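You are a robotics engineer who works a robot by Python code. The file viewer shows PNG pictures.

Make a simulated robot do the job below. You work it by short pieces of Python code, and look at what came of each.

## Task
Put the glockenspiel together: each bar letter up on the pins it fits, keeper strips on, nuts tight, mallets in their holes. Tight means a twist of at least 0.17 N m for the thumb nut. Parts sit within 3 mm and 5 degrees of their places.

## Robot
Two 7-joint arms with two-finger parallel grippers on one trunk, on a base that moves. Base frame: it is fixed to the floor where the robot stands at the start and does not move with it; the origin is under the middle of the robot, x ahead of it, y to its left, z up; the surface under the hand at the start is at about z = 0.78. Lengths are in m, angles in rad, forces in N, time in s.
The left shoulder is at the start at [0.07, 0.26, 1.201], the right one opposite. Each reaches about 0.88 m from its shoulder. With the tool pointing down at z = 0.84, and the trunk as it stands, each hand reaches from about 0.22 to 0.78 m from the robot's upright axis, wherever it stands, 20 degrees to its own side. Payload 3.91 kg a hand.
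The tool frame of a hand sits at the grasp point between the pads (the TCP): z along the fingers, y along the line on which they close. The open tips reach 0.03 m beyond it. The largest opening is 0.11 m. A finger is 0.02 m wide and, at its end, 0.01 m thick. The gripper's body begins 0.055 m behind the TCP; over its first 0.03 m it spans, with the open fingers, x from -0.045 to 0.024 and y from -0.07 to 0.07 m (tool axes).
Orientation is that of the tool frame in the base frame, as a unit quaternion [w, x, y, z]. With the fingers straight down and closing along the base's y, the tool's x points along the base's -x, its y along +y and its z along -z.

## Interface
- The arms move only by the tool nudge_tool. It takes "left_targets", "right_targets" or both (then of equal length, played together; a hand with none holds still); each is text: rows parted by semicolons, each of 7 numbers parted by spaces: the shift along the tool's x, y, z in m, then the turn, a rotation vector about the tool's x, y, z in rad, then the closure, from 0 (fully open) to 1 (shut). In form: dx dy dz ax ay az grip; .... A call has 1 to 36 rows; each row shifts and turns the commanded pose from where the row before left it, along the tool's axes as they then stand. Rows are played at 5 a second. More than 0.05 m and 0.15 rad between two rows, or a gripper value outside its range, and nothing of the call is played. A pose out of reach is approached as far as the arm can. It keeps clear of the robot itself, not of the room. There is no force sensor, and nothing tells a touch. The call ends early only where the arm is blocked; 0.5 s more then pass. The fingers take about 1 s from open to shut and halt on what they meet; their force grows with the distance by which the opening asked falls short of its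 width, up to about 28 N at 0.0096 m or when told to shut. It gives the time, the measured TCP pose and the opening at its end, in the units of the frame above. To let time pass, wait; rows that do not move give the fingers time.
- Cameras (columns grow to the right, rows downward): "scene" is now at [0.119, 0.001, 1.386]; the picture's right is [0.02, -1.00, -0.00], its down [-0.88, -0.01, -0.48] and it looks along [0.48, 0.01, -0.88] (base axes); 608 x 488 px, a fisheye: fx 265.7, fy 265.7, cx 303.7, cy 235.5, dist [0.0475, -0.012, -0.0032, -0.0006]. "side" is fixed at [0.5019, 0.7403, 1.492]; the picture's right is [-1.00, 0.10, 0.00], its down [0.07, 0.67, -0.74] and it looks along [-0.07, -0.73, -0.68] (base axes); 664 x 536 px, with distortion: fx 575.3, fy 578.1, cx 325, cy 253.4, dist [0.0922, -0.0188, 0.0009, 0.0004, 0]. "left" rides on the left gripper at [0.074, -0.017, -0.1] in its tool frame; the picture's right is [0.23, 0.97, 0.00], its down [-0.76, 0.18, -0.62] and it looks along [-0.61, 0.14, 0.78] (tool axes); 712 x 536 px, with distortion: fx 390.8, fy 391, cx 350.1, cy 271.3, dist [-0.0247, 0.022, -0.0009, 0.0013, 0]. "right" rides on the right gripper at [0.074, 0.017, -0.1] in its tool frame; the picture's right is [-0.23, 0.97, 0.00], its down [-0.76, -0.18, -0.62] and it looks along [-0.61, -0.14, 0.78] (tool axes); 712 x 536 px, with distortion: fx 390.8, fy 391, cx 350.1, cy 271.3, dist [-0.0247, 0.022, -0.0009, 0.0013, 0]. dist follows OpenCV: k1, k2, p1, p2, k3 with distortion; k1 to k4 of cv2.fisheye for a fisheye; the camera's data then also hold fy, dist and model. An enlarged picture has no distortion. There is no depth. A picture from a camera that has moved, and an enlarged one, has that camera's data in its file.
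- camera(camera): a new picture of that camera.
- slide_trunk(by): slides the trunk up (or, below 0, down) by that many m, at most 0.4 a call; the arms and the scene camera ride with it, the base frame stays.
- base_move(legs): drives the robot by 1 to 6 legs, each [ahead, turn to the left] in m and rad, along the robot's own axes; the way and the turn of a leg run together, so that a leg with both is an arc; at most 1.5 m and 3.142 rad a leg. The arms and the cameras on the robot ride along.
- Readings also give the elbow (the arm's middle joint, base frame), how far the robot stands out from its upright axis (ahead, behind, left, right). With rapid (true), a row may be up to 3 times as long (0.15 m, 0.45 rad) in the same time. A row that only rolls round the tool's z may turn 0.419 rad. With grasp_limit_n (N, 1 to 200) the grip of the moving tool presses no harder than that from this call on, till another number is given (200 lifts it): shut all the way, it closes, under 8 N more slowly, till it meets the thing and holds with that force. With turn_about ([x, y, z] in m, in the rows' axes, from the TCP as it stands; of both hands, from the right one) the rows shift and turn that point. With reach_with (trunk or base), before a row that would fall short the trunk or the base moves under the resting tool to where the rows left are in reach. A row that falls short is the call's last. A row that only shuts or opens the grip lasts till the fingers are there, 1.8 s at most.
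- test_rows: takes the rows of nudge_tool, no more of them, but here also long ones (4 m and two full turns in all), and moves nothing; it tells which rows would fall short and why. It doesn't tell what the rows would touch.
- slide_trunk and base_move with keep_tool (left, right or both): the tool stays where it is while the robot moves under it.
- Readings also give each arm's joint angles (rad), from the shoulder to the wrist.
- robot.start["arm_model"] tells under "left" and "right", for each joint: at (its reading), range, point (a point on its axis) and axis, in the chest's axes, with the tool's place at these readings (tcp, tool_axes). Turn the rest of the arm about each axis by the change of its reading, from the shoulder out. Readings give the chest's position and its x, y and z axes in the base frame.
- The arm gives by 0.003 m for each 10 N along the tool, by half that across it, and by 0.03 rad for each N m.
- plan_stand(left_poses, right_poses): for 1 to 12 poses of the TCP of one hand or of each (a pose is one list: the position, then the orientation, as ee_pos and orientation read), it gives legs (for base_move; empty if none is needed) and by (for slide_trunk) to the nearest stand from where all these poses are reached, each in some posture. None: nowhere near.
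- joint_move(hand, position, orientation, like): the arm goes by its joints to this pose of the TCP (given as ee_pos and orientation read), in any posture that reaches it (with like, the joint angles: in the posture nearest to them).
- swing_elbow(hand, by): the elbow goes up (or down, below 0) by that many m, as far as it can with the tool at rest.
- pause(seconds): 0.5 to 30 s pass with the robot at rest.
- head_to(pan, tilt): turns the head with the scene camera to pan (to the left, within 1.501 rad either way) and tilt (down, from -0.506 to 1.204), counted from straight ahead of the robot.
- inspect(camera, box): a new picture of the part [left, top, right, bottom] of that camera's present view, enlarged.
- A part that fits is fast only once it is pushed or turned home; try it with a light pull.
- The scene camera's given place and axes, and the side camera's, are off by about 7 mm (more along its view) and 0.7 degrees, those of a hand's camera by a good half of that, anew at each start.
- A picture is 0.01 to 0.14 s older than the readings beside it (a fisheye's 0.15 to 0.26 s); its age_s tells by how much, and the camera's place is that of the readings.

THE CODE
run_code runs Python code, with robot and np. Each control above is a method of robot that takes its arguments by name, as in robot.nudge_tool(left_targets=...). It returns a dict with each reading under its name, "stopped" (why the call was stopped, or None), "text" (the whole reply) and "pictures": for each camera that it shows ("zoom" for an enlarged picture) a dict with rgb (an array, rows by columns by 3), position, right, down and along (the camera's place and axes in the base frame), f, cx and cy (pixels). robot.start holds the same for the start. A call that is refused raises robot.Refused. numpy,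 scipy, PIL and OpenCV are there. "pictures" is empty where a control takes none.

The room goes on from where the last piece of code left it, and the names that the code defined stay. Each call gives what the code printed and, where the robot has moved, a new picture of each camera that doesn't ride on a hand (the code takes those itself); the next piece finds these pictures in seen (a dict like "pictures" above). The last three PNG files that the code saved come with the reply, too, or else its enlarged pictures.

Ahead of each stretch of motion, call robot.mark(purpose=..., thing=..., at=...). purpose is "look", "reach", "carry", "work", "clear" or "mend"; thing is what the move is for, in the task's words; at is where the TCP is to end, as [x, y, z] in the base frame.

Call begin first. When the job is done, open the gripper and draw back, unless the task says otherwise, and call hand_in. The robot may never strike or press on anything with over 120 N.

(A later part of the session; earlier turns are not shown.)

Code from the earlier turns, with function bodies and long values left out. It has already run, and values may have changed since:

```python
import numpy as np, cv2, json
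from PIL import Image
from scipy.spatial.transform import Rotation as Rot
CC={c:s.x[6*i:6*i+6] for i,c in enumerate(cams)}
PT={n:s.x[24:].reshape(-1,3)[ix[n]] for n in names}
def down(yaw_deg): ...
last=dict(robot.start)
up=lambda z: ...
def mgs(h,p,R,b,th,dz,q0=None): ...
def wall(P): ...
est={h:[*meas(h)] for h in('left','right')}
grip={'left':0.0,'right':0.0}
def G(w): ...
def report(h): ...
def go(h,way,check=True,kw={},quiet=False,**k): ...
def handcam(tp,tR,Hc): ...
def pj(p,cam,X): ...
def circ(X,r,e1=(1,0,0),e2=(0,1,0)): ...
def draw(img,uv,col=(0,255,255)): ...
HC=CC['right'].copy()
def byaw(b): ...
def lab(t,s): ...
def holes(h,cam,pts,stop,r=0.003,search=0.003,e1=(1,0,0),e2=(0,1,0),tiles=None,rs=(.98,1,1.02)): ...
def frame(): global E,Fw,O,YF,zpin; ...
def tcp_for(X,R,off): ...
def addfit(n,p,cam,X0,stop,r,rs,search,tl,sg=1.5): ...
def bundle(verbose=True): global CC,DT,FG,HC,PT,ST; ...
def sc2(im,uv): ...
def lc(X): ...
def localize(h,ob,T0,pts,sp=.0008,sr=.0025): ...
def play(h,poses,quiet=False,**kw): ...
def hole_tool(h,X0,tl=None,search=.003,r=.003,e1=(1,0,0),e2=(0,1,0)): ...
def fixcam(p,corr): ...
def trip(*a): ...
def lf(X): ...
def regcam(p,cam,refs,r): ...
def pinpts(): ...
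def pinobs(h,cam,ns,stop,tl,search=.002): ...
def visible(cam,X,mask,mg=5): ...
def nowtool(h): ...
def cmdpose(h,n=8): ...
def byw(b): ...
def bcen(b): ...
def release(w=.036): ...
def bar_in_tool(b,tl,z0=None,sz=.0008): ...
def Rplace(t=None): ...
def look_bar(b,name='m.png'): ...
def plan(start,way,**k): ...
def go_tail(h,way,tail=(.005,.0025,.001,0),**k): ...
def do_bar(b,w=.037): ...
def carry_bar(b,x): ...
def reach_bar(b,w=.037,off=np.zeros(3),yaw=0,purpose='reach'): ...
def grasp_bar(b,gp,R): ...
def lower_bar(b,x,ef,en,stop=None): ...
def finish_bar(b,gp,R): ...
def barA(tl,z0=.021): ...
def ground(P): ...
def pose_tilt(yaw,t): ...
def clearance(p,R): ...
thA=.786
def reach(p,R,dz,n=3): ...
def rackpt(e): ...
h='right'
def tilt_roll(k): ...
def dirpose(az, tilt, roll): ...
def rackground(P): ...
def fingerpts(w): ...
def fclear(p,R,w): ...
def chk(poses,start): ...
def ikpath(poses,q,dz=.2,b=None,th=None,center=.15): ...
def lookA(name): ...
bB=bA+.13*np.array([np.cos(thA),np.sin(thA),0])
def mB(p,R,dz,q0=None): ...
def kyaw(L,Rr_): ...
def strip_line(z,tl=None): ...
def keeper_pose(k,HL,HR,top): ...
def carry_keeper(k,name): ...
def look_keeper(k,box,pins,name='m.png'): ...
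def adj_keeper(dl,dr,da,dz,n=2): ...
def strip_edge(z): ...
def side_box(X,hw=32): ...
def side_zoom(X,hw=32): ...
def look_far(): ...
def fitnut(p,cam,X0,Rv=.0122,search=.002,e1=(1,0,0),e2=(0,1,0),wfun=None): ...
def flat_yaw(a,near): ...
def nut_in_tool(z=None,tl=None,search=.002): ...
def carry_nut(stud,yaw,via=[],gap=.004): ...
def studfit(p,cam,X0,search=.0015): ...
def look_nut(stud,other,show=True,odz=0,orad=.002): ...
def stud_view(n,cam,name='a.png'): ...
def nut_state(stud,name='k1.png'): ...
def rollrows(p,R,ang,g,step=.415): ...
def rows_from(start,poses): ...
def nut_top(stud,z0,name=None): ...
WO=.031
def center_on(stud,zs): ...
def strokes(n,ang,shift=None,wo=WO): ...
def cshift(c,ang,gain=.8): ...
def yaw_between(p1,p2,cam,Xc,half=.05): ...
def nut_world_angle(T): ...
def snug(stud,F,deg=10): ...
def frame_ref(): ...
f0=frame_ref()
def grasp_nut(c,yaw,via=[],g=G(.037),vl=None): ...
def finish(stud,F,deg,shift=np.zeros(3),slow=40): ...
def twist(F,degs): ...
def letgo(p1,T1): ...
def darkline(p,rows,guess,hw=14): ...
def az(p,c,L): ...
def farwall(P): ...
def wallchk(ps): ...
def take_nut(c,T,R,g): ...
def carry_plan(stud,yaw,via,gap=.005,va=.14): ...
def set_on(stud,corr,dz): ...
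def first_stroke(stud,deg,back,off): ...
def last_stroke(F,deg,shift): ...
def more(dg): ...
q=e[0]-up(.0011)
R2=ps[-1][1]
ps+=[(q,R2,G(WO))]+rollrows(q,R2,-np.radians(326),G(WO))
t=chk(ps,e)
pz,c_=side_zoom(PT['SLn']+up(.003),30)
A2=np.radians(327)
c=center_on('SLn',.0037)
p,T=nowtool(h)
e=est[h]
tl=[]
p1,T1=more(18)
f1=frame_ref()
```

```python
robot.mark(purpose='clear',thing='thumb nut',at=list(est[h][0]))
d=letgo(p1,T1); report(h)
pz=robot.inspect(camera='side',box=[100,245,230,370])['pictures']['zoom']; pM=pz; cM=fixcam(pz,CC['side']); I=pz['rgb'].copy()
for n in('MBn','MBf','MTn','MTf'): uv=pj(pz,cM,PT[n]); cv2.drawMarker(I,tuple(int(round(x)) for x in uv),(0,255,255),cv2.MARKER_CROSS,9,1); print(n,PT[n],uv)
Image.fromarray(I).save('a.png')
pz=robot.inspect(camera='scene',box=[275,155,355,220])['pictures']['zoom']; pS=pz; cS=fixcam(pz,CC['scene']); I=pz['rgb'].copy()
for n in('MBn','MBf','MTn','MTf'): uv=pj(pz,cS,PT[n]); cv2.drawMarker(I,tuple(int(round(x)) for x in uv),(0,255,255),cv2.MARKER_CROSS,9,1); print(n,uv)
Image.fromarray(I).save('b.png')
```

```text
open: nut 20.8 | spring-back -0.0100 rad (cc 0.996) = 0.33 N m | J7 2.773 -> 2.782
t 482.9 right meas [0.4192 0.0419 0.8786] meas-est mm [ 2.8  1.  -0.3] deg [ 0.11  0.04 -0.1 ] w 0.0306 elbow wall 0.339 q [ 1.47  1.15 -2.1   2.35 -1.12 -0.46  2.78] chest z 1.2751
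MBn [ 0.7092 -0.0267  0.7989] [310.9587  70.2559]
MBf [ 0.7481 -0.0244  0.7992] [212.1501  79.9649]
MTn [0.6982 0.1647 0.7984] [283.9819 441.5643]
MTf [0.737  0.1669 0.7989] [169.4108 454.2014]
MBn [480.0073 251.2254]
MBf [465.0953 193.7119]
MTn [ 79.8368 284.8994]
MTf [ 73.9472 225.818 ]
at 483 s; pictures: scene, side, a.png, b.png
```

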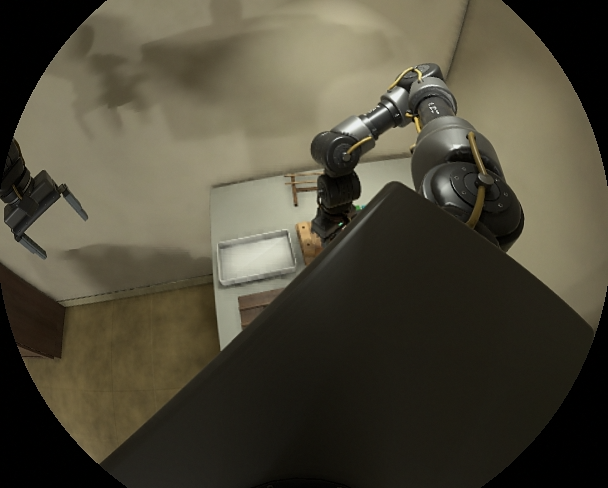

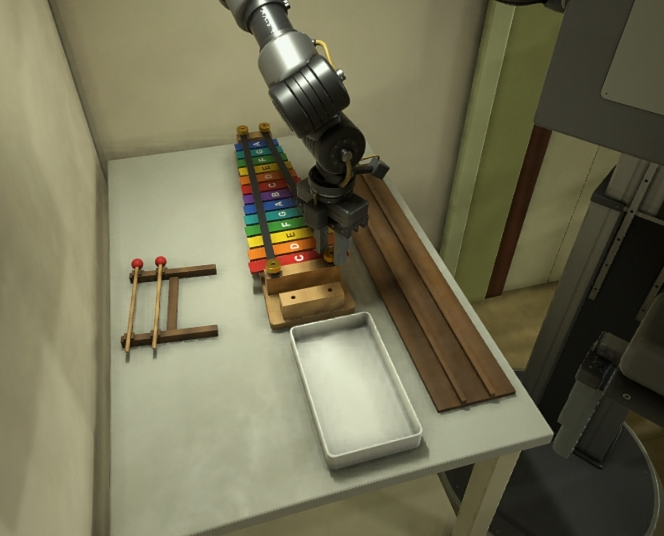

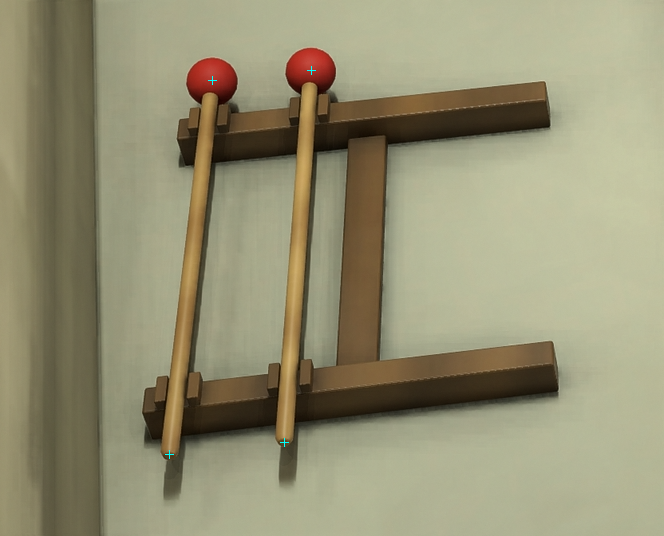

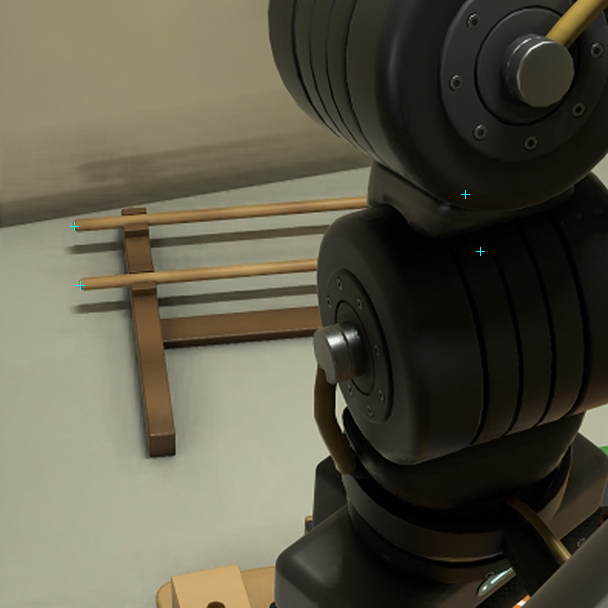

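```python
tl=[]; print(nut_in_tool(.0215,tl,search=.003)); Image.fromarray(np.clip(tl[0]*1.5,0,255).astype(np.uint8)).save('a.png')
def frameR(u,n,al):
    a=np.radians(al); ut=np.array([np.cos(a),0,np.sin(a)]); nt=np.array([np.sin(a),0,-np.cos(a)])
    return Rot.from_matrix(np.c_[u,n,np.cross(u,n)]@np.c_[ut,nt,np.cross(ut,nt)].T)
ZG=.025; SG=.08
def pick_pose(m,al,be,s=SG):
    u=PT['MT'+m]-PT['MB'+m]; u[2]=0; u/=np.linalg.norm(u); w=np.cross([0,0,1],u); b=np.radians(be); n=np.cos(b)*up(1)+np.sin(b)*w
    R=frameR(u,n,al); X=PT['MT'+m]-u*s; return X-R.apply([0,0,ZG]),R,u,n
def put_pose(hole,al,phi,tipz,s=SG):
    R=frameR(-up(1),np.array([np.cos(np.radians(phi)),np.sin(np.radians(phi)),0]),al); return PT[hole]+up(tipz+s)-R.apply([0,0,ZG]),R
q0=np.array(last['right_joint angles']); qs=q0.copy(); qs[6]=-1.5; qe=q0.copy(); qe[6]=1.2
for al in(35,40,45):
    for m,be in(('n',0),('n',10),('f',18)):
        p,R,u,n=pick_pose(m,al,be); mm,q=mgs('right',p,R,bB,thA,.075,qs); print(al,m,be,np.round(p,3),'%.2f'%mm,np.round(q,2),wallchk([(p,R)])[0],'clr %.3f'%clearance(p,R))
for al in(40,45):
  for hole in('MHf','MHn'):
    for phi in(220,240,260,280,300,320):
        out=[]
        for tz in(.02,-.035):
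            p,R=put_pose(hole,al,phi,tz); mm,q=mgs('right',p,R,bB,thA,.075,qe); out.append('%.2f'%mm)
        print(al,hole,phi,out,np.round(q,2),'clr %.3f'%clearance(p,R))
```

```text
(array([0.0002, 0.0003, 0.0215]), array([0.0003, 0.0004, 0.0215]), np.float64(24.0), np.float32(3.7629316))
35 n 0 [0.704 0.071 0.819] 0.71 [ 1.05  1.15 -1.71  1.08 -0.48  0.54 -2.29] [0.367 0.03 ] clr 0.057
35 n 10 [0.7   0.07  0.819] 0.66 [ 0.96  1.23 -1.64  1.26 -0.34  0.32 -2.34] [0.37  0.044] clr 0.044
35 f 18 [0.736 0.072 0.818] 0.62 [ 0.98  1.19 -1.7   1.17 -0.22  0.29 -2.38] [0.368 0.013] clr 0.034
40 n 0 [0.704 0.069 0.818] 0.74 [ 1.    1.16 -1.72  1.05 -0.35  0.62 -2.26] [0.355 0.03 ] clr 0.050
40 n 10 [0.7   0.069 0.817] 0.68 [ 0.92  1.23 -1.65  1.21 -0.22  0.42 -2.32] [0.358 0.043] clr 0.037
40 f 18 [0.737 0.071 0.817] 0.64 [ 0.94  1.18 -1.72  1.12 -0.1   0.4  -2.36] [0.355 0.011] clr 0.027
45 n 0 [0.704 0.067 0.816] 0.80 [ 0.95  1.15 -1.72  1.01 -0.2   0.71 -2.21] [0.344 0.031] clr 0.042
45 n 10 [0.701 0.067 0.816] 0.71 [ 0.87  1.22 -1.67  1.16 -0.09  0.52 -2.29] [0.346 0.042] clr 0.030
45 f 18 [0.737 0.069 0.816] 0.69 [ 0.9   1.16 -1.74  1.04  0.04  0.52 -2.31] [0.344 0.009] clr 0.020
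40 MHf 220 ['-0.01', '0.14'] [-0.02  1.18 -1.13  2.37  0.9  -0.94  0.68] clr 0.042
40 MHf 240 ['0.10', '0.23'] [ 0.28  1.43 -1.39  2.28  0.47 -0.57  1.03] clr 0.042
40 MHf 260 ['0.24', '0.37'] [ 0.41  1.51 -1.4   2.15  0.17 -0.17  1.03] clr 0.042
40 MHf 280 ['0.41', '0.53'] [ 0.56  1.5  -1.38  1.99 -0.13  0.19  0.89] clr 0.042
40 MHf 300 ['0.60', '0.71'] [ 0.73  1.41 -1.35  1.81 -0.5   0.49  0.63] clr 0.042
40 MHf 320 ['0.49', '0.55'] [ 0.98  1.26 -1.47  1.59 -0.91  0.67  0.25] clr 0.042
40 MHn 220 ['-0.07', '0.02'] [-0.52  0.81 -0.58  2.49  0.87 -0.92  0.2 ] clr 0.071
40 MHn 240 ['-0.03', '0.10'] [ 0.03  1.36 -1.36  2.41  0.75 -0.62  0.71] clr 0.071
40 MHn 260 ['0.09', '0.23'] [ 0.24  1.51 -1.41  2.29  0.34 -0.28  0.87] clr 0.041
40 MHn 280 ['0.24', '0.36'] [ 0.43  1.54 -1.4   2.15 -0.01  0.06  0.82] clr 0.041
40 MHn 300 ['0.40', '0.51'] [ 0.62  1.48 -1.37  2.   -0.38  0.35  0.65] clr 0.041
40 MHn 320 ['0.56', '0.68'] [ 0.82  1.35 -1.39  1.84 -0.79  0.54  0.35] clr 0.041
45 MHf 220 ['-0.00', '0.13'] [ 0.22  1.27 -1.31  2.39  0.68 -1.04  0.96] clr 0.054
45 MHf 240 ['0.09', '0.21'] [ 0.38  1.45 -1.39  2.3   0.25 -0.64  1.17] clr 0.054
45 MHf 260 ['0.22', '0.34'] [ 0.49  1.51 -1.39  2.18  0.   -0.24  1.1 ] clr 0.054
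45 MHf 280 ['0.38', '0.49'] [ 0.63  1.5  -1.37  2.03 -0.26  0.11  0.92] clr 0.054
45 MHf 300 ['0.56', '0.66'] [ 0.78  1.41 -1.35  1.85 -0.59  0.38  0.65] clr 0.054
45 MHf 320 ['0.46', '0.53'] [ 1.01  1.27 -1.47  1.66 -0.93  0.56  0.29] clr 0.054
45 MHn 220 ['-0.09', '0.00'] [-0.48  0.84 -0.56  2.51  0.81 -1.07  0.27] clr 0.078
45 MHn 240 ['-0.03', '0.08'] [ 0.14  1.39 -1.38  2.43  0.59 -0.73  0.84] clr 0.078
45 MHn 260 ['0.06', '0.19'] [ 0.32  1.52 -1.4   2.32  0.19 -0.37  0.96] clr 0.054
45 MHn 280 ['0.21', '0.32'] [ 0.5   1.54 -1.39  2.19 -0.13 -0.03  0.87] clr 0.054
45 MHn 300 ['0.35', '0.46'] [ 0.67  1.47 -1.36  2.05 -0.47  0.25  0.68] clr 0.054
45 MHn 320 ['0.51', '0.62'] [ 0.86  1.35 -1.39  1.9  -0.82  0.44  0.4 ] clr 0.054
at 483 s; pictures: a.png
```

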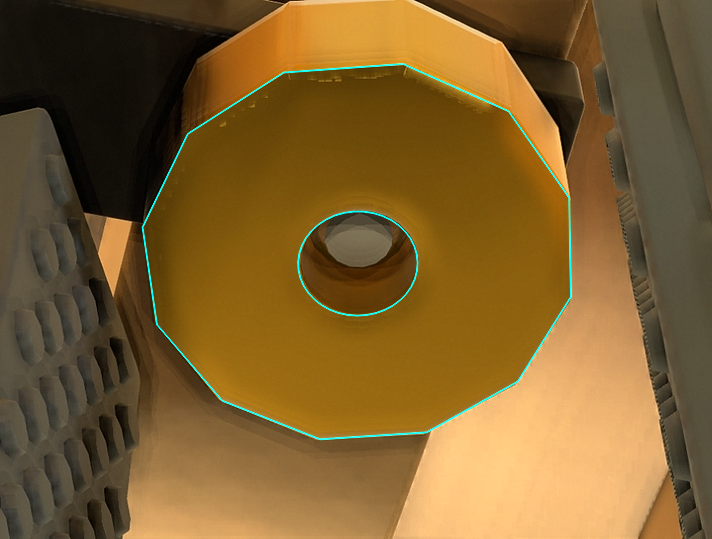

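```python
pz=robot.inspect(camera='side',box=[140,250,200,300])['pictures']['zoom']; c1=fixcam(pz,CC['side']); pA=pz; Image.fromarray(pz['rgb']).save('a.png')
pz=robot.inspect(camera='side',box=[115,315,185,372])['pictures']['zoom']; c2=fixcam(pz,CC['side']); pB=pz; I=pz['rgb'].copy()
for m in 'nf':
    u=PT['MT'+m]-PT['MB'+m]; u/=np.linalg.norm(u); X=PT['MT'+m]-u*.0035; d=X-c2[0]; d/=np.linalg.norm(d); e1=np.cross(d,[0,0,1]); e1/=np.linalg.norm(e1); draw(I,pj(pz,c2,circ(X,.0035,e1,np.cross(d,e1))))
Image.fromarray(I).save('b.png')
```

```text
at 483 s; pictures: a.png, b.png
```

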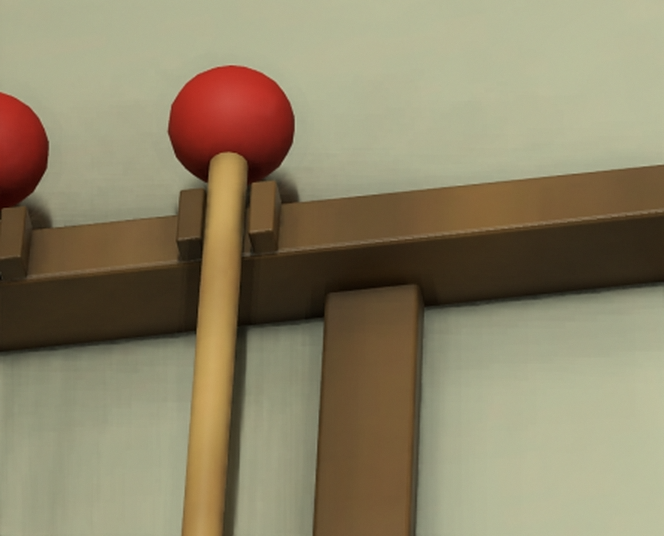

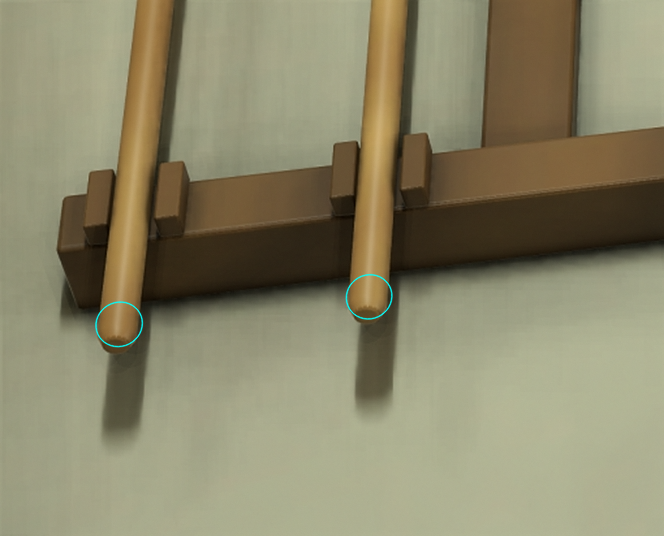

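```python
AL=40; gm=G(.018)
pg,Rg,um,nm=pick_pose('n',AL,0); e=est[h]
yaw_now=(np.degrees(np.arctan2(*e[1].apply([1,0,0])[1::-1]))+180)%360; print(yaw_now)
yaw_g=(np.degrees(np.arctan2(um[1],um[0]))+180)%360; print(yaw_g)
def blendR(t,y0=yaw_now,y1=yaw_g,Rend=Rg):
    tilt=(Rend*down(y1).inv()).as_rotvec(); return Rot.from_rotvec(tilt*np.clip((t-.1)/.9,0,1))*down(y0+(y1-y0)*t)
a0=e[0]+np.array([.012,0,.038]); a1=pg+np.array([-.02,0,.07])
way=[(e[0]+up(.016),e[1],G(WO),.004),(a0,e[1],G(WO),.015)]+[(a0+(a1-a0)*t+up(.015*np.sin(np.pi*t)),blendR(t*.97),gm,.03) for t in(.25,.5,.75,1)]+[(pg+up(.04),Rg,gm,.015),(pg+up(.019),Rg,gm)]
ps=plan((*e,grip[h]),way,acc=3,va=.24,vl=.035)
print(len(ps),wallchk(ps),chk(ps+[(pg,Rg,gm)],e),min(clearance(p,R) for p,R,_ in ps))
o=ikpath(ps+[(pg,Rg,gm)],np.array(last['right_joint angles']),dz=.075,b=bB,th=thA)
for (p,R,g_),(q,er,m,el) in list(zip(ps,o)): print(np.round(p,3),np.round(q,2),'%.4f %.2f elbow wall %.3f'%(er,m,wall(el)),'%.2f'%g_)
```

```text
39.00000000000003
273.29561911322287
23 (array([0.355, 0.03 ]), array([21, 21])) every row is in reach 0.0687929251938103
[0.416 0.041 0.884] [ 1.42  1.17 -2.02  2.37 -1.18 -0.45  2.8 ] 0.0000 0.14 elbow wall 0.331 0.72
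[0.419 0.041 0.9  ] [ 1.44  1.19 -1.97  2.41 -1.24 -0.41  2.83] 0.0000 0.11 elbow wall 0.326 0.72
[0.434 0.042 0.917] [ 1.49  1.23 -1.93  2.4  -1.28 -0.34  2.7 ] 0.0000 0.11 elbow wall 0.313 0.72
[0.449 0.043 0.918] [ 1.47  1.27 -1.89  2.36 -1.26 -0.33  2.39] 0.0000 0.16 elbow wall 0.302 0.84
[0.464 0.045 0.919] [ 1.45  1.3  -1.84  2.31 -1.24 -0.3   2.08] 0.0000 0.20 elbow wall 0.291 0.84
[0.479 0.046 0.919] [ 1.42  1.33 -1.8   2.26 -1.21 -0.27  1.77] 0.0000 0.25 elbow wall 0.283 0.84
[0.494 0.048 0.92 ] [ 1.4   1.35 -1.75  2.21 -1.18 -0.24  1.46] 0.0000 0.28 elbow wall 0.275 0.84
[0.508 0.05  0.919] [ 1.36  1.38 -1.71  2.16 -1.14 -0.23  1.15] 0.0000 0.33 elbow wall 0.267 0.84
[0.523 0.051 0.919] [ 1.32  1.4  -1.67  2.11 -1.08 -0.2   0.85] 0.0000 0.38 elbow wall 0.260 0.84
[0.538 0.053 0.918] [ 1.28  1.42 -1.63  2.05 -1.03 -0.15  0.54] 0.0000 0.44 elbow wall 0.255 0.84
[0.552 0.054 0.917] [ 1.24  1.43 -1.59  1.99 -0.99 -0.1   0.25] 0.0000 0.48 elbow wall 0.252 0.84
[0.567 0.056 0.915] [ 1.2   1.44 -1.56  1.93 -0.94 -0.06 -0.04] 0.0000 0.53 elbow wall 0.250 0.84
[0.582 0.058 0.913] [ 1.16  1.44 -1.54  1.88 -0.88 -0.02 -0.32] 0.0000 0.59 elbow wall 0.249 0.84
[0.596 0.059 0.91 ] [ 1.12  1.44 -1.52  1.82 -0.83  0.04 -0.6 ] 0.0000 0.64 elbow wall 0.249 0.84
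[0.611 0.061 0.907] [ 1.09  1.43 -1.49  1.74 -0.79  0.11 -0.88] 0.0000 0.67 elbow wall 0.251 0.84
[0.626 0.062 0.904] [ 1.06  1.41 -1.48  1.67 -0.75  0.17 -1.15] 0.0000 0.71 elbow wall 0.254 0.84
[0.64  0.064 0.9  ] [ 1.03  1.4  -1.46  1.6  -0.7   0.22 -1.41] 0.0000 0.76 elbow wall 0.257 0.84
[0.655 0.066 0.896] [ 1.01  1.38 -1.46  1.53 -0.66  0.28 -1.67] 0.0000 0.81 elbow wall 0.262 0.84
[0.67  0.067 0.892] [ 1.    1.35 -1.46  1.44 -0.63  0.36 -1.93] 0.0000 0.84 elbow wall 0.269 0.84
[0.687 0.069 0.881] [ 1.    1.3  -1.49  1.3  -0.6   0.47 -2.19] 0.0000 0.81 elbow wall 0.283 0.84
[0.702 0.069 0.858] [ 0.99  1.23 -1.54  1.16 -0.54  0.55 -2.32] 0.0000 0.68 elbow wall 0.301 0.84
[0.704 0.069 0.842] [ 0.98  1.2  -1.57  1.11 -0.5   0.58 -2.33] 0.0000 0.67 elbow wall 0.309 0.84
[0.704 0.069 0.837] [ 0.98  1.19 -1.59  1.1  -0.47  0.59 -2.32] 0.0000 0.68 elbow wall 0.312 0.84
at 483 s; pictures: scene, side
```

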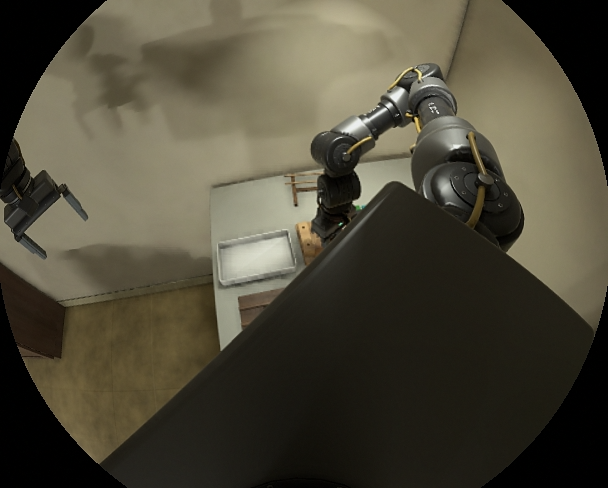

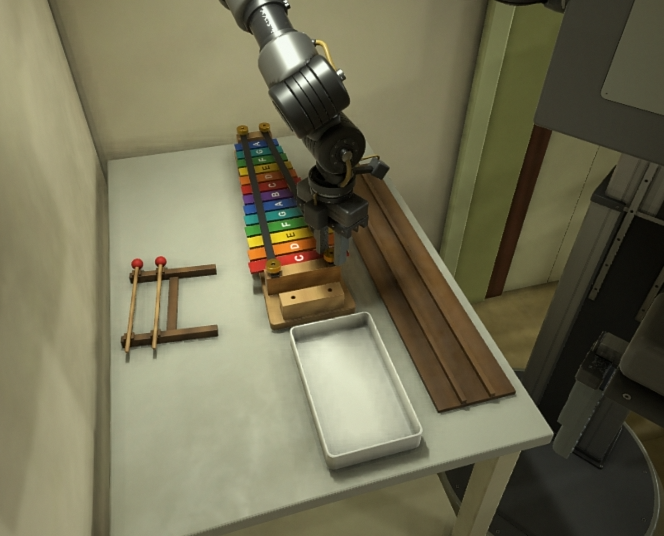

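```python
robot.mark(purpose='reach',thing='mallet',at=list(pg))
play(h,ps,rapid=True)
def show_mallets(p,cam,I=None):
    I=p['rgb'].copy() if I is None else I
    for m in 'nf':
        L=np.linspace(PT['MB'+m],PT['MT'+m],30); w=np.cross([0,0,1],L[-1]-L[0]); w/=np.linalg.norm(w)
        for s_ in(-1,1): draw(I,pj(p,cam,L+s_*w*.003))
        draw(I,pj(p,cam,np.array([L[-1]-w*.006,L[-1]+w*.006])))
    return I
p,T=nowtool(h); cam=handcam(*T,HC); Image.fromarray(show_mallets(p,cam)).save('r.png')
pz,c=side_zoom(pg+Rg.apply([0,0,ZG]),45); Image.fromarray(show_mallets(pz,c)).save('a.png')
```

```text
t 488.0 right meas [0.7047 0.0689 0.8362] meas-est mm [ 1.   0.1 -0.4] deg [-0.21  0.06  0.09] w 0.018 elbow wall 0.326 q [ 1.25  1.17 -2.12  1.13 -0.12  0.63 -2.06] chest z 1.2754
at 488 s; pictures: scene, side, r.png, a.png
```

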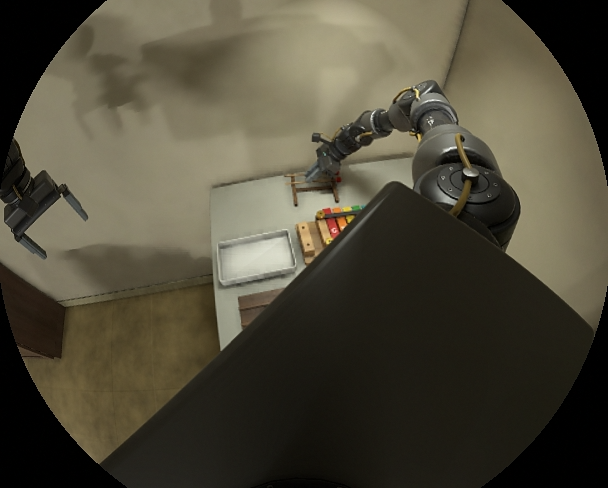

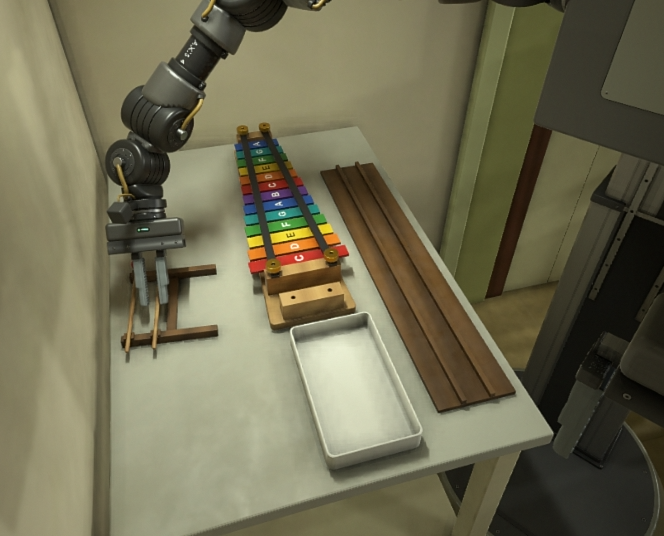

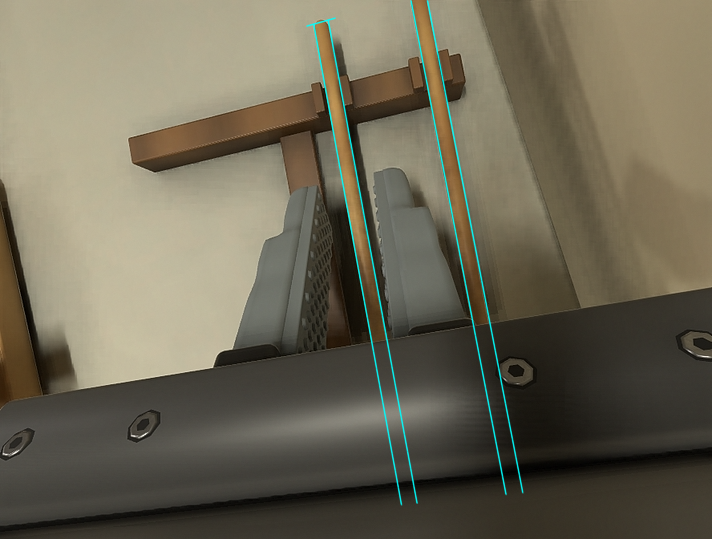

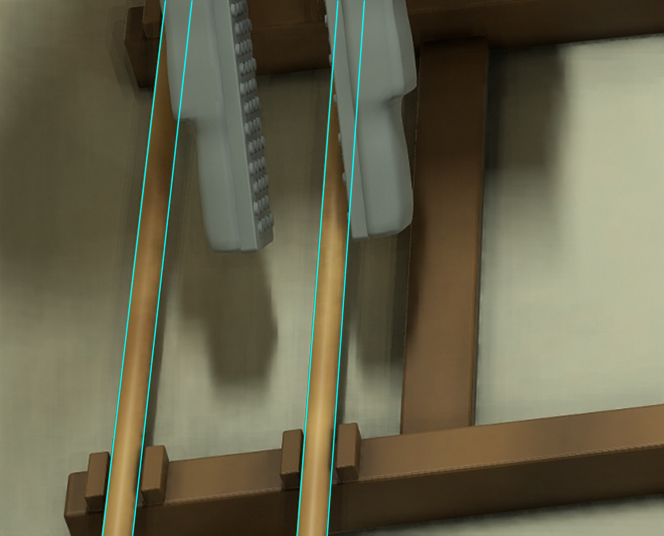

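```python
SG=.073; pg,Rg,um,nm=pick_pose('n',AL,0,SG); e=est[h]; est[h]=[(T[0]+e[0])/2,e[1]]; print(np.round(T[1].inv().apply(PT['MTn']-um*SG-T[0])*1e3,1))
robot.mark(purpose='reach',thing='mallet',at=list(pg))
go(h,[(pg+up(.010),Rg,gm,.004),(pg,Rg,gm)],vl=.010,acc=2,quiet=True); play(h,[(pg,Rg,1.)],grasp_limit_n=20)
p,T=nowtool(h); cam=handcam(*T,HC); Image.fromarray(show_mallets(p,cam)).save('r.png')
print('tip in tool',np.round(T[1].inv().apply(PT['MTn']-T[0])*1e3,1),'grasp pt',np.round(T[1].inv().apply(PT['MTn']-um*SG-T[0])*1e3,1))
pz,c=side_zoom(pg+Rg.apply([0,0,ZG]),45); Image.fromarray(show_mallets(pz,c)).save('a.png')
pz=robot.inspect(camera='scene',box=[275,150,355,215])['pictures']['zoom']; Image.fromarray(show_mallets(pz,fixcam(pz,CC['scene']))).save('b.png')
```

```text
[-6.2 -0.6 43.7]
t 490.5 right meas [0.7044 0.0766 0.8187] meas-est mm [1.1 0.8 1.1] deg [-0.21  0.06  0.09] w 0.005 elbow wall 0.333 q [ 1.18  1.13 -2.1   1.07 -0.08  0.64 -2.04] chest z 1.2754
tip in tool [56.  -0.5 72.1] grasp pt [-0.1 -0.5 25.4]
at 491 s; pictures: scene, side, r.png, a.png, b.png
```

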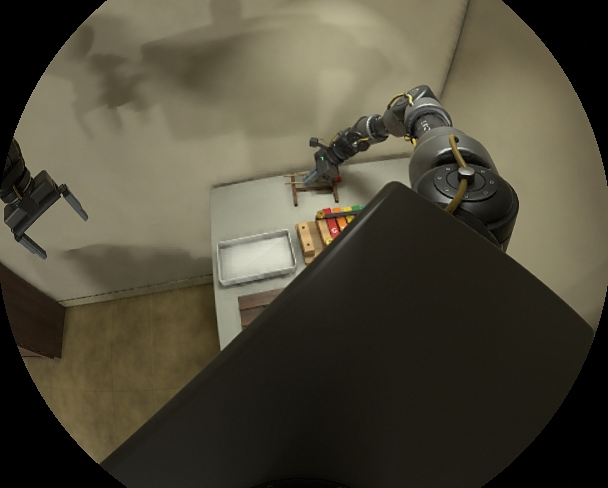

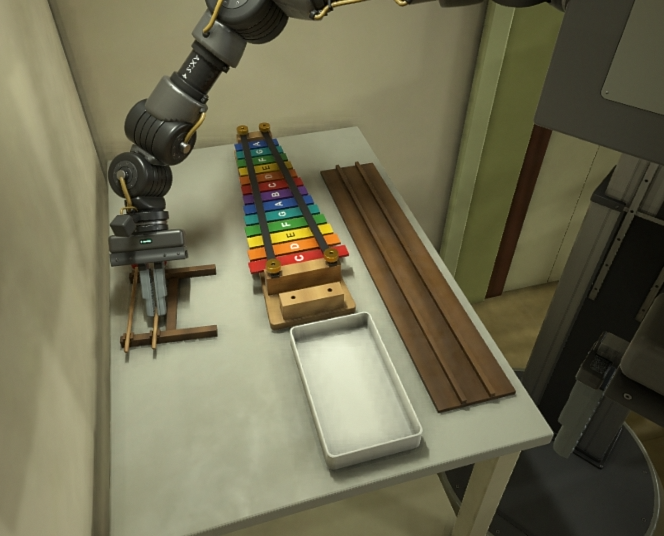

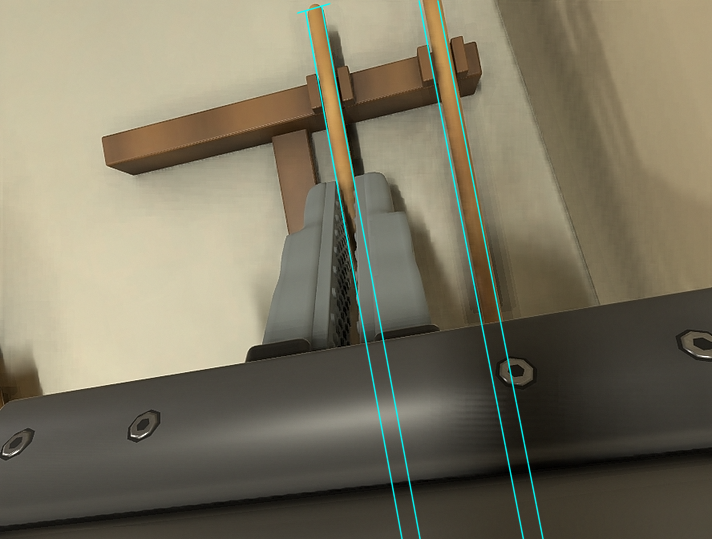

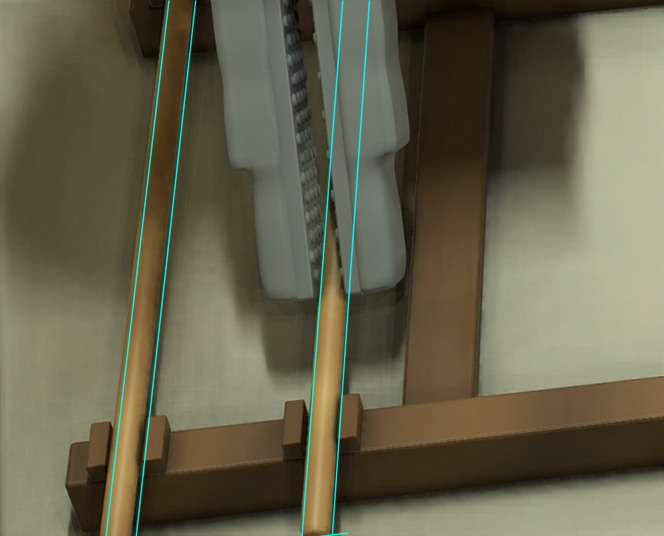

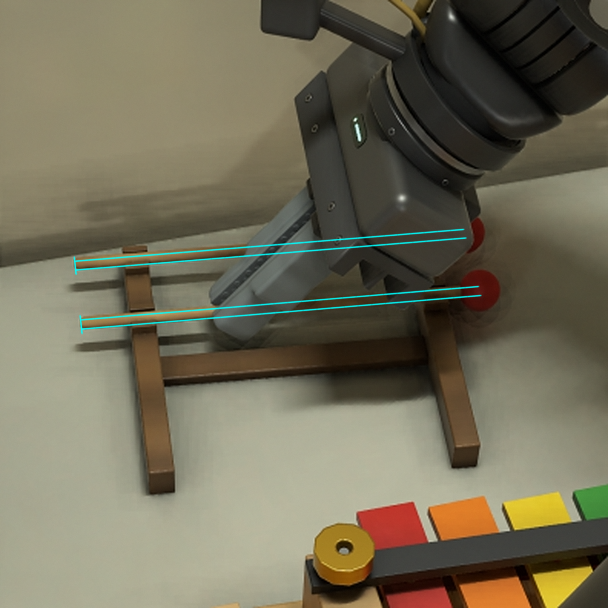

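```python
LM=.1917
def mallet_pts(p,R,tipT,uT):
    tip=p+R.apply(tipT); u=R.apply(uT); return np.array([tip-u*s for s in np.linspace(0,LM+.01,8)])
def swingroll(R0,R1,sign=1):
    z0=R0.apply([0,0,1]); z1=R1.apply([0,0,1]); ax=np.cross(z0,z1); sw=ax/np.linalg.norm(ax)*np.arctan2(np.linalg.norm(ax),z0@z1)
    ro=((Rot.from_rotvec(sw)*R0).inv()*R1).as_rotvec()[2]
    if ro*sign<0: ro+=sign*2*np.pi
    return (lambda t:Rot.from_rotvec(sw*t)*R0*Rot.from_euler('z',ro*t)),ro
def upright_R(uT,phi):
    """tool orientation that stands the held shaft upright, the hand on the side phi"""
    nT=np.array([0,0,-1.]); nT-=uT*(nT@uT); nT/=np.linalg.norm(nT); u=-up(1); n=np.array([np.cos(np.radians(phi)),np.sin(np.radians(phi)),0])
    return Rot.from_matrix(np.c_[u,n,np.cross(u,n)]@np.c_[uT,nT,np.cross(uT,nT)].T)
def mallet_carry(hole,phi,tipT,uT,liftdir,mid,hover=.010,va=.2):
    e=est[h]; R1=upright_R(uT,phi); hov=PT[hole]+up(hover)-R1.apply(tipT); f,ro=swingroll(e[1],R1)
    slow=[(e[0]+liftdir(z),e[1],1.) for z in(.001,.003,.006,.010,.015,.021)]
    a0=e[0]+mid; a1=hov+up(.035)+np.array([.008,0,0])
    way=[(a0,e[1],1.,.015)]+[(a0+(a1-a0)*t+up(.035*np.sin(np.pi*t**.8)),f(t),1.,.03) for t in(.25,.5,.75)]+[(a1,R1,1.,.015),(hov+up(.008),R1,1.)]
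    rest=plan((slow[-1][0],e[1],1.),way,vl=.032,acc=4,va=va)
    return slow+rest[1:]+[(hov+up(t),R1,1.) for t in(.005,.0025,.001,0)],hov,R1,ro
est[h]=[*T]; e=est[h]
uT=T[1].inv().apply(um); uT[1]=0; uT/=np.linalg.norm(uT); tipT=T[1].inv().apply(PT['MTn']-T[0]); tipT[1]=0; print(uT,tipT)
ps,hov,R1,ro=mallet_carry('MHn',310,tipT,uT,up,np.array([-.012,0,.05]))
print(len(ps),'roll',ro,wallchk(ps),chk(ps,e))
o=ikpath(ps,np.array(last['right_joint angles']),dz=.075,b=bB,th=thA)
for (p,R,g_),(q,er,m,el) in list(zip(ps,o))[5:]:
    M=mallet_pts(p,R,tipT,uT); print(np.round(p,3),np.round(q,2),'%.2f ew %.2f'%(m,wall(el)),'clr %.3f'%clearance(p,R),'tip',np.round(M[0],3),'ball',np.round(M[-1],3))
```

```text
[0.7686 0.     0.6397] [0.056  0.     0.0721]
29 roll 2.678464004508331 (array([0.362, 0.029]), array([0, 0])) every row is in reach
[0.704 0.076 0.839] [ 1.09  1.19 -1.78  1.12 -0.37  0.59 -2.23] 0.77 ew 0.32 clr 0.071 tip [0.699 0.165 0.819] ball [ 0.71  -0.037  0.819]
[0.698 0.076 0.853] [ 1.1   1.22 -1.74  1.19 -0.41  0.56 -2.24] 0.76 ew 0.31 clr 0.085 tip [0.693 0.165 0.833] ball [ 0.705 -0.037  0.833]
[0.69  0.076 0.869] [ 1.12  1.27 -1.7   1.27 -0.47  0.52 -2.21] 0.79 ew 0.29 clr 0.099 tip [0.686 0.165 0.849] ball [ 0.693 -0.037  0.849]
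[0.675 0.076 0.883] [ 1.11  1.3  -1.64  1.34 -0.55  0.5  -2.07] 0.92 ew 0.28 clr 0.107 tip [0.677 0.165 0.863] ball [ 0.664 -0.036  0.866]
[0.657 0.077 0.899] [ 1.09  1.34 -1.57  1.42 -0.61  0.49 -1.88] 0.85 ew 0.27 clr 0.114 tip [0.668 0.165 0.876] ball [ 0.631 -0.033  0.885]
[0.64  0.078 0.914] [ 1.07  1.37 -1.5   1.49 -0.66  0.48 -1.68] 0.80 ew 0.26 clr 0.123 tip [0.658 0.164 0.887] ball [ 0.599 -0.028  0.907]
[0.623 0.079 0.925] [ 1.04  1.4  -1.45  1.56 -0.7   0.48 -1.48] 0.77 ew 0.26 clr 0.131 tip [0.646 0.161 0.894] ball [ 0.569 -0.022  0.929]
[0.606 0.08  0.934] [ 1.02  1.42 -1.41  1.61 -0.73  0.48 -1.27] 0.74 ew 0.25 clr 0.140 tip [0.634 0.157 0.896] ball [ 0.542 -0.014  0.949]
[0.588 0.08  0.942] [ 1.    1.44 -1.37  1.67 -0.75  0.48 -1.06] 0.72 ew 0.25 clr 0.149 tip [0.619 0.153 0.896] ball [ 0.517 -0.004  0.97 ]
[0.571 0.081 0.949] [ 0.97  1.46 -1.34  1.73 -0.75  0.49 -0.85] 0.71 ew 0.24 clr 0.104 tip [0.603 0.148 0.896] ball [0.495 0.007 0.991]
[0.554 0.082 0.954] [ 0.95  1.47 -1.32  1.78 -0.76  0.49 -0.64] 0.71 ew 0.24 clr 0.115 tip [0.585 0.142 0.893] ball [0.477 0.019 1.011]
[0.537 0.083 0.957] [ 0.93  1.49 -1.3   1.82 -0.76  0.5  -0.44] 0.69 ew 0.23 clr 0.128 tip [0.565 0.136 0.888] ball [0.463 0.032 1.028]
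[0.519 0.083 0.96 ] [ 0.9   1.5  -1.29  1.87 -0.75  0.5  -0.23] 0.65 ew 0.23 clr 0.111 tip [0.543 0.129 0.885] ball [0.452 0.046 1.044]
[0.502 0.084 0.962] [ 0.88  1.51 -1.27  1.91 -0.74  0.51 -0.02] 0.60 ew 0.23 clr 0.116 tip [0.519 0.122 0.881] ball [0.444 0.06  1.057]
[0.485 0.085 0.963] [ 0.85  1.51 -1.26  1.95 -0.74  0.51  0.18] 0.56 ew 0.23 clr 0.111 tip [0.494 0.115 0.878] ball [0.438 0.074 1.067]
[0.468 0.086 0.964] [ 0.83  1.51 -1.26  1.99 -0.72  0.51  0.38] 0.52 ew 0.23 clr 0.111 tip [0.468 0.109 0.876] ball [0.435 0.087 1.074]
[0.453 0.086 0.965] [ 0.8   1.52 -1.25  2.02 -0.71  0.51  0.55] 0.49 ew 0.23 clr 0.112 tip [0.444 0.104 0.876] ball [0.434 0.097 1.077]
[0.443 0.087 0.952] [ 0.76  1.51 -1.26  2.03 -0.67  0.5   0.61] 0.49 ew 0.23 clr 0.101 tip [0.43  0.102 0.863] ball [0.43  0.102 1.065]
[0.44  0.087 0.942] [ 0.73  1.49 -1.26  2.02 -0.65  0.48  0.59] 0.50 ew 0.23 clr 0.091 tip [0.427 0.102 0.853] ball [0.427 0.102 1.054]
[0.439 0.087 0.938] [ 0.72  1.49 -1.25  2.01 -0.65  0.48  0.59] 0.50 ew 0.23 clr 0.087 tip [0.426 0.102 0.849] ball [0.426 0.102 1.051]
[0.439 0.087 0.935] [ 0.7   1.48 -1.24  2.01 -0.64  0.48  0.58] 0.51 ew 0.23 clr 0.084 tip [0.426 0.102 0.846] ball [0.426 0.102 1.048]
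[0.439 0.087 0.933] [ 0.69  1.48 -1.23  2.   -0.64  0.48  0.57] 0.51 ew 0.23 clr 0.082 tip [0.426 0.102 0.844] ball [0.426 0.102 1.045]
[0.439 0.087 0.931] [ 0.67  1.48 -1.22  2.   -0.64  0.47  0.57] 0.51 ew 0.23 clr 0.080 tip [0.426 0.102 0.842] ball [0.426 0.102 1.044]
[0.439 0.087 0.93 ] [ 0.66  1.47 -1.21  2.   -0.64  0.47  0.57] 0.52 ew 0.23 clr 0.079 tip [0.426 0.102 0.841] ball [0.426 0.102 1.043]
at 491 s; pictures: scene, side
```

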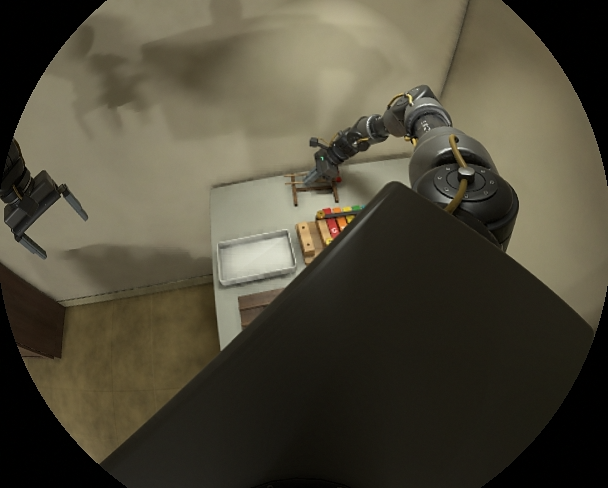

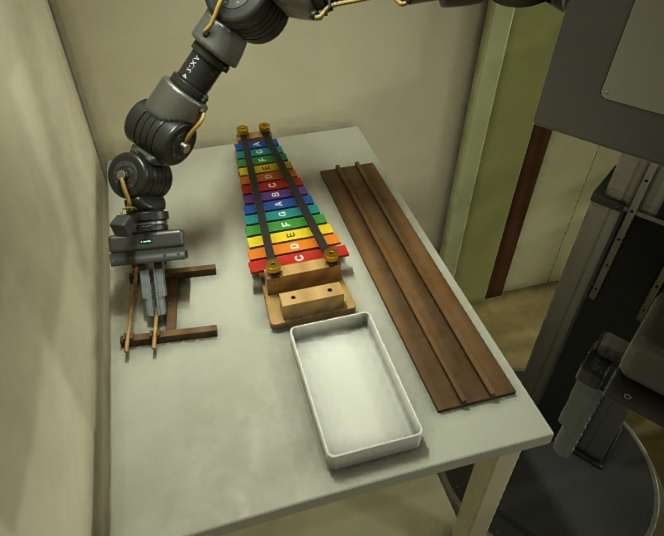

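```python
robot.mark(purpose='carry',thing='mallet',at=list(hov-up(.045)))
play(h,ps[:6])
def show_held(p,cam,T,I=None):
    I=p['rgb'].copy() if I is None else I; tip=T[0]+T[1].apply(tipT); u=T[1].apply(uT); L=np.array([tip-u*s for s in np.linspace(0,LM,30)]); w=np.cross(u,tip-cam[0]); w/=np.linalg.norm(w)
    for s_ in(-1,1): draw(I,pj(p,cam,L+s_*w*.003))
    draw(I,pj(p,cam,np.array([L[0]-w*.006,L[0]+w*.006]))); return I
p,T=nowtool(h); cam=handcam(*T,HC); Image.fromarray(show_held(p,cam,T)).save('r.png')
pz=robot.inspect(camera='scene',box=[275,150,355,215])['pictures']['zoom']; Image.fromarray(show_held(pz,fixcam(pz,CC['scene']),T)).save('b.png')
```

```text
t 492.1 right meas [0.7044 0.0754 0.8386] meas-est mm [ 0.6 -0.3 -0.4] deg [0.02 0.01 0.08] w 0.005 elbow wall 0.327 q [ 1.26  1.17 -2.12  1.14 -0.14  0.62 -2.06] chest z 1.2754
at 492 s; pictures: scene, side, r.png, b.png
```

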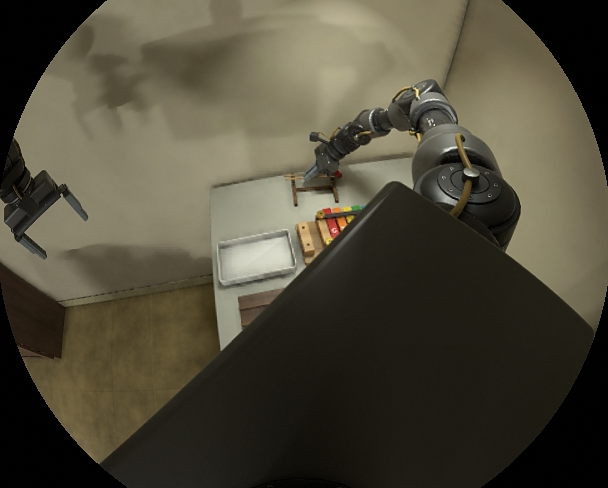

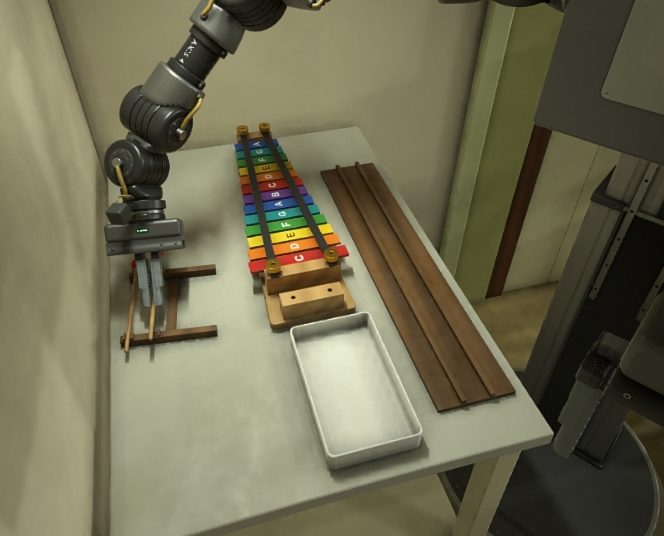

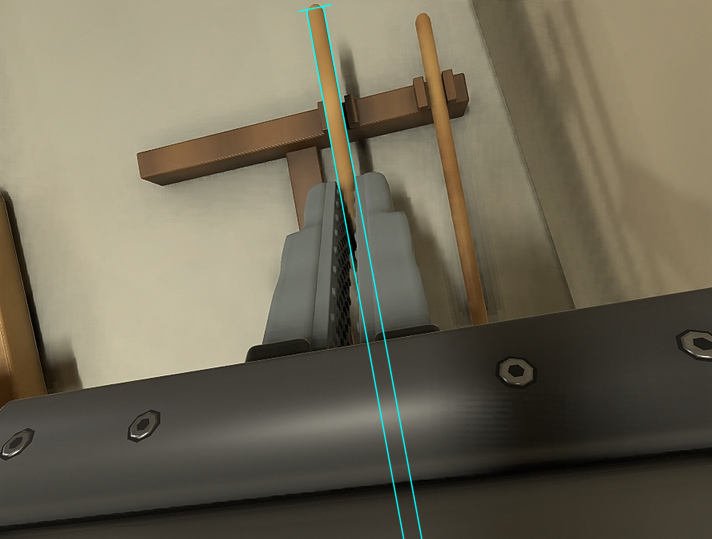

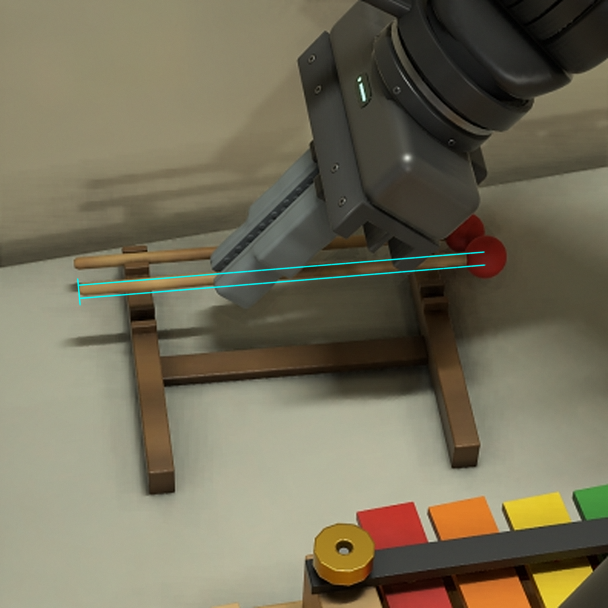

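```python
pre=[(ps[5][0]+(ps[6][0]-ps[5][0])*.35,ps[5][1],1.)]
play(h,pre+ps[6:],rapid=True)
def views(hole):
    p,T=nowtool(h); cam=handcam(*T,HC); X=PT[hole]; out={}
    I=show_held(p,cam,T); draw(I,pj(p,cam,circ(X,.00375)),(255,0,255)); Image.fromarray(I).save('r.png')
    pz,c=side_zoom(X+up(.07),62); I=show_held(pz,c,T); draw(I,pj(pz,c,circ(X,.00375)),(255,0,255)); Image.fromarray(I).save('a.png')
    pz=robot.inspect(camera='scene',box=[270,165,360,265])['pictures']['zoom']; c=fixcam(pz,CC['scene']); I=show_held(pz,c,T); draw(I,pj(pz,c,circ(X,.00375)),(255,0,255)); Image.fromarray(I).save('b.png')
    print('tip by readings',lf(T[0]+T[1].apply(tipT)-X),'tilt',np.round(np.degrees(T[1].apply(uT)[:2]),2)); return p,T,cam
p,T,cam=views('MHn')
```

```text
t 497.2 right meas [0.4395 0.0875 0.9311] meas-est mm [0.6 0.8 0.7] deg [ 0.28 -0.11 -0.03] w 0.005 elbow wall 0.241 q [ 1.35  1.47 -1.99  2.   -0.52  0.48  0.59] chest z 1.2798
tip by readings [-0.4  0.5 10.4] tilt [0.13 0.28]
at 497 s; pictures: scene, side, r.png, a.png, b.png
```

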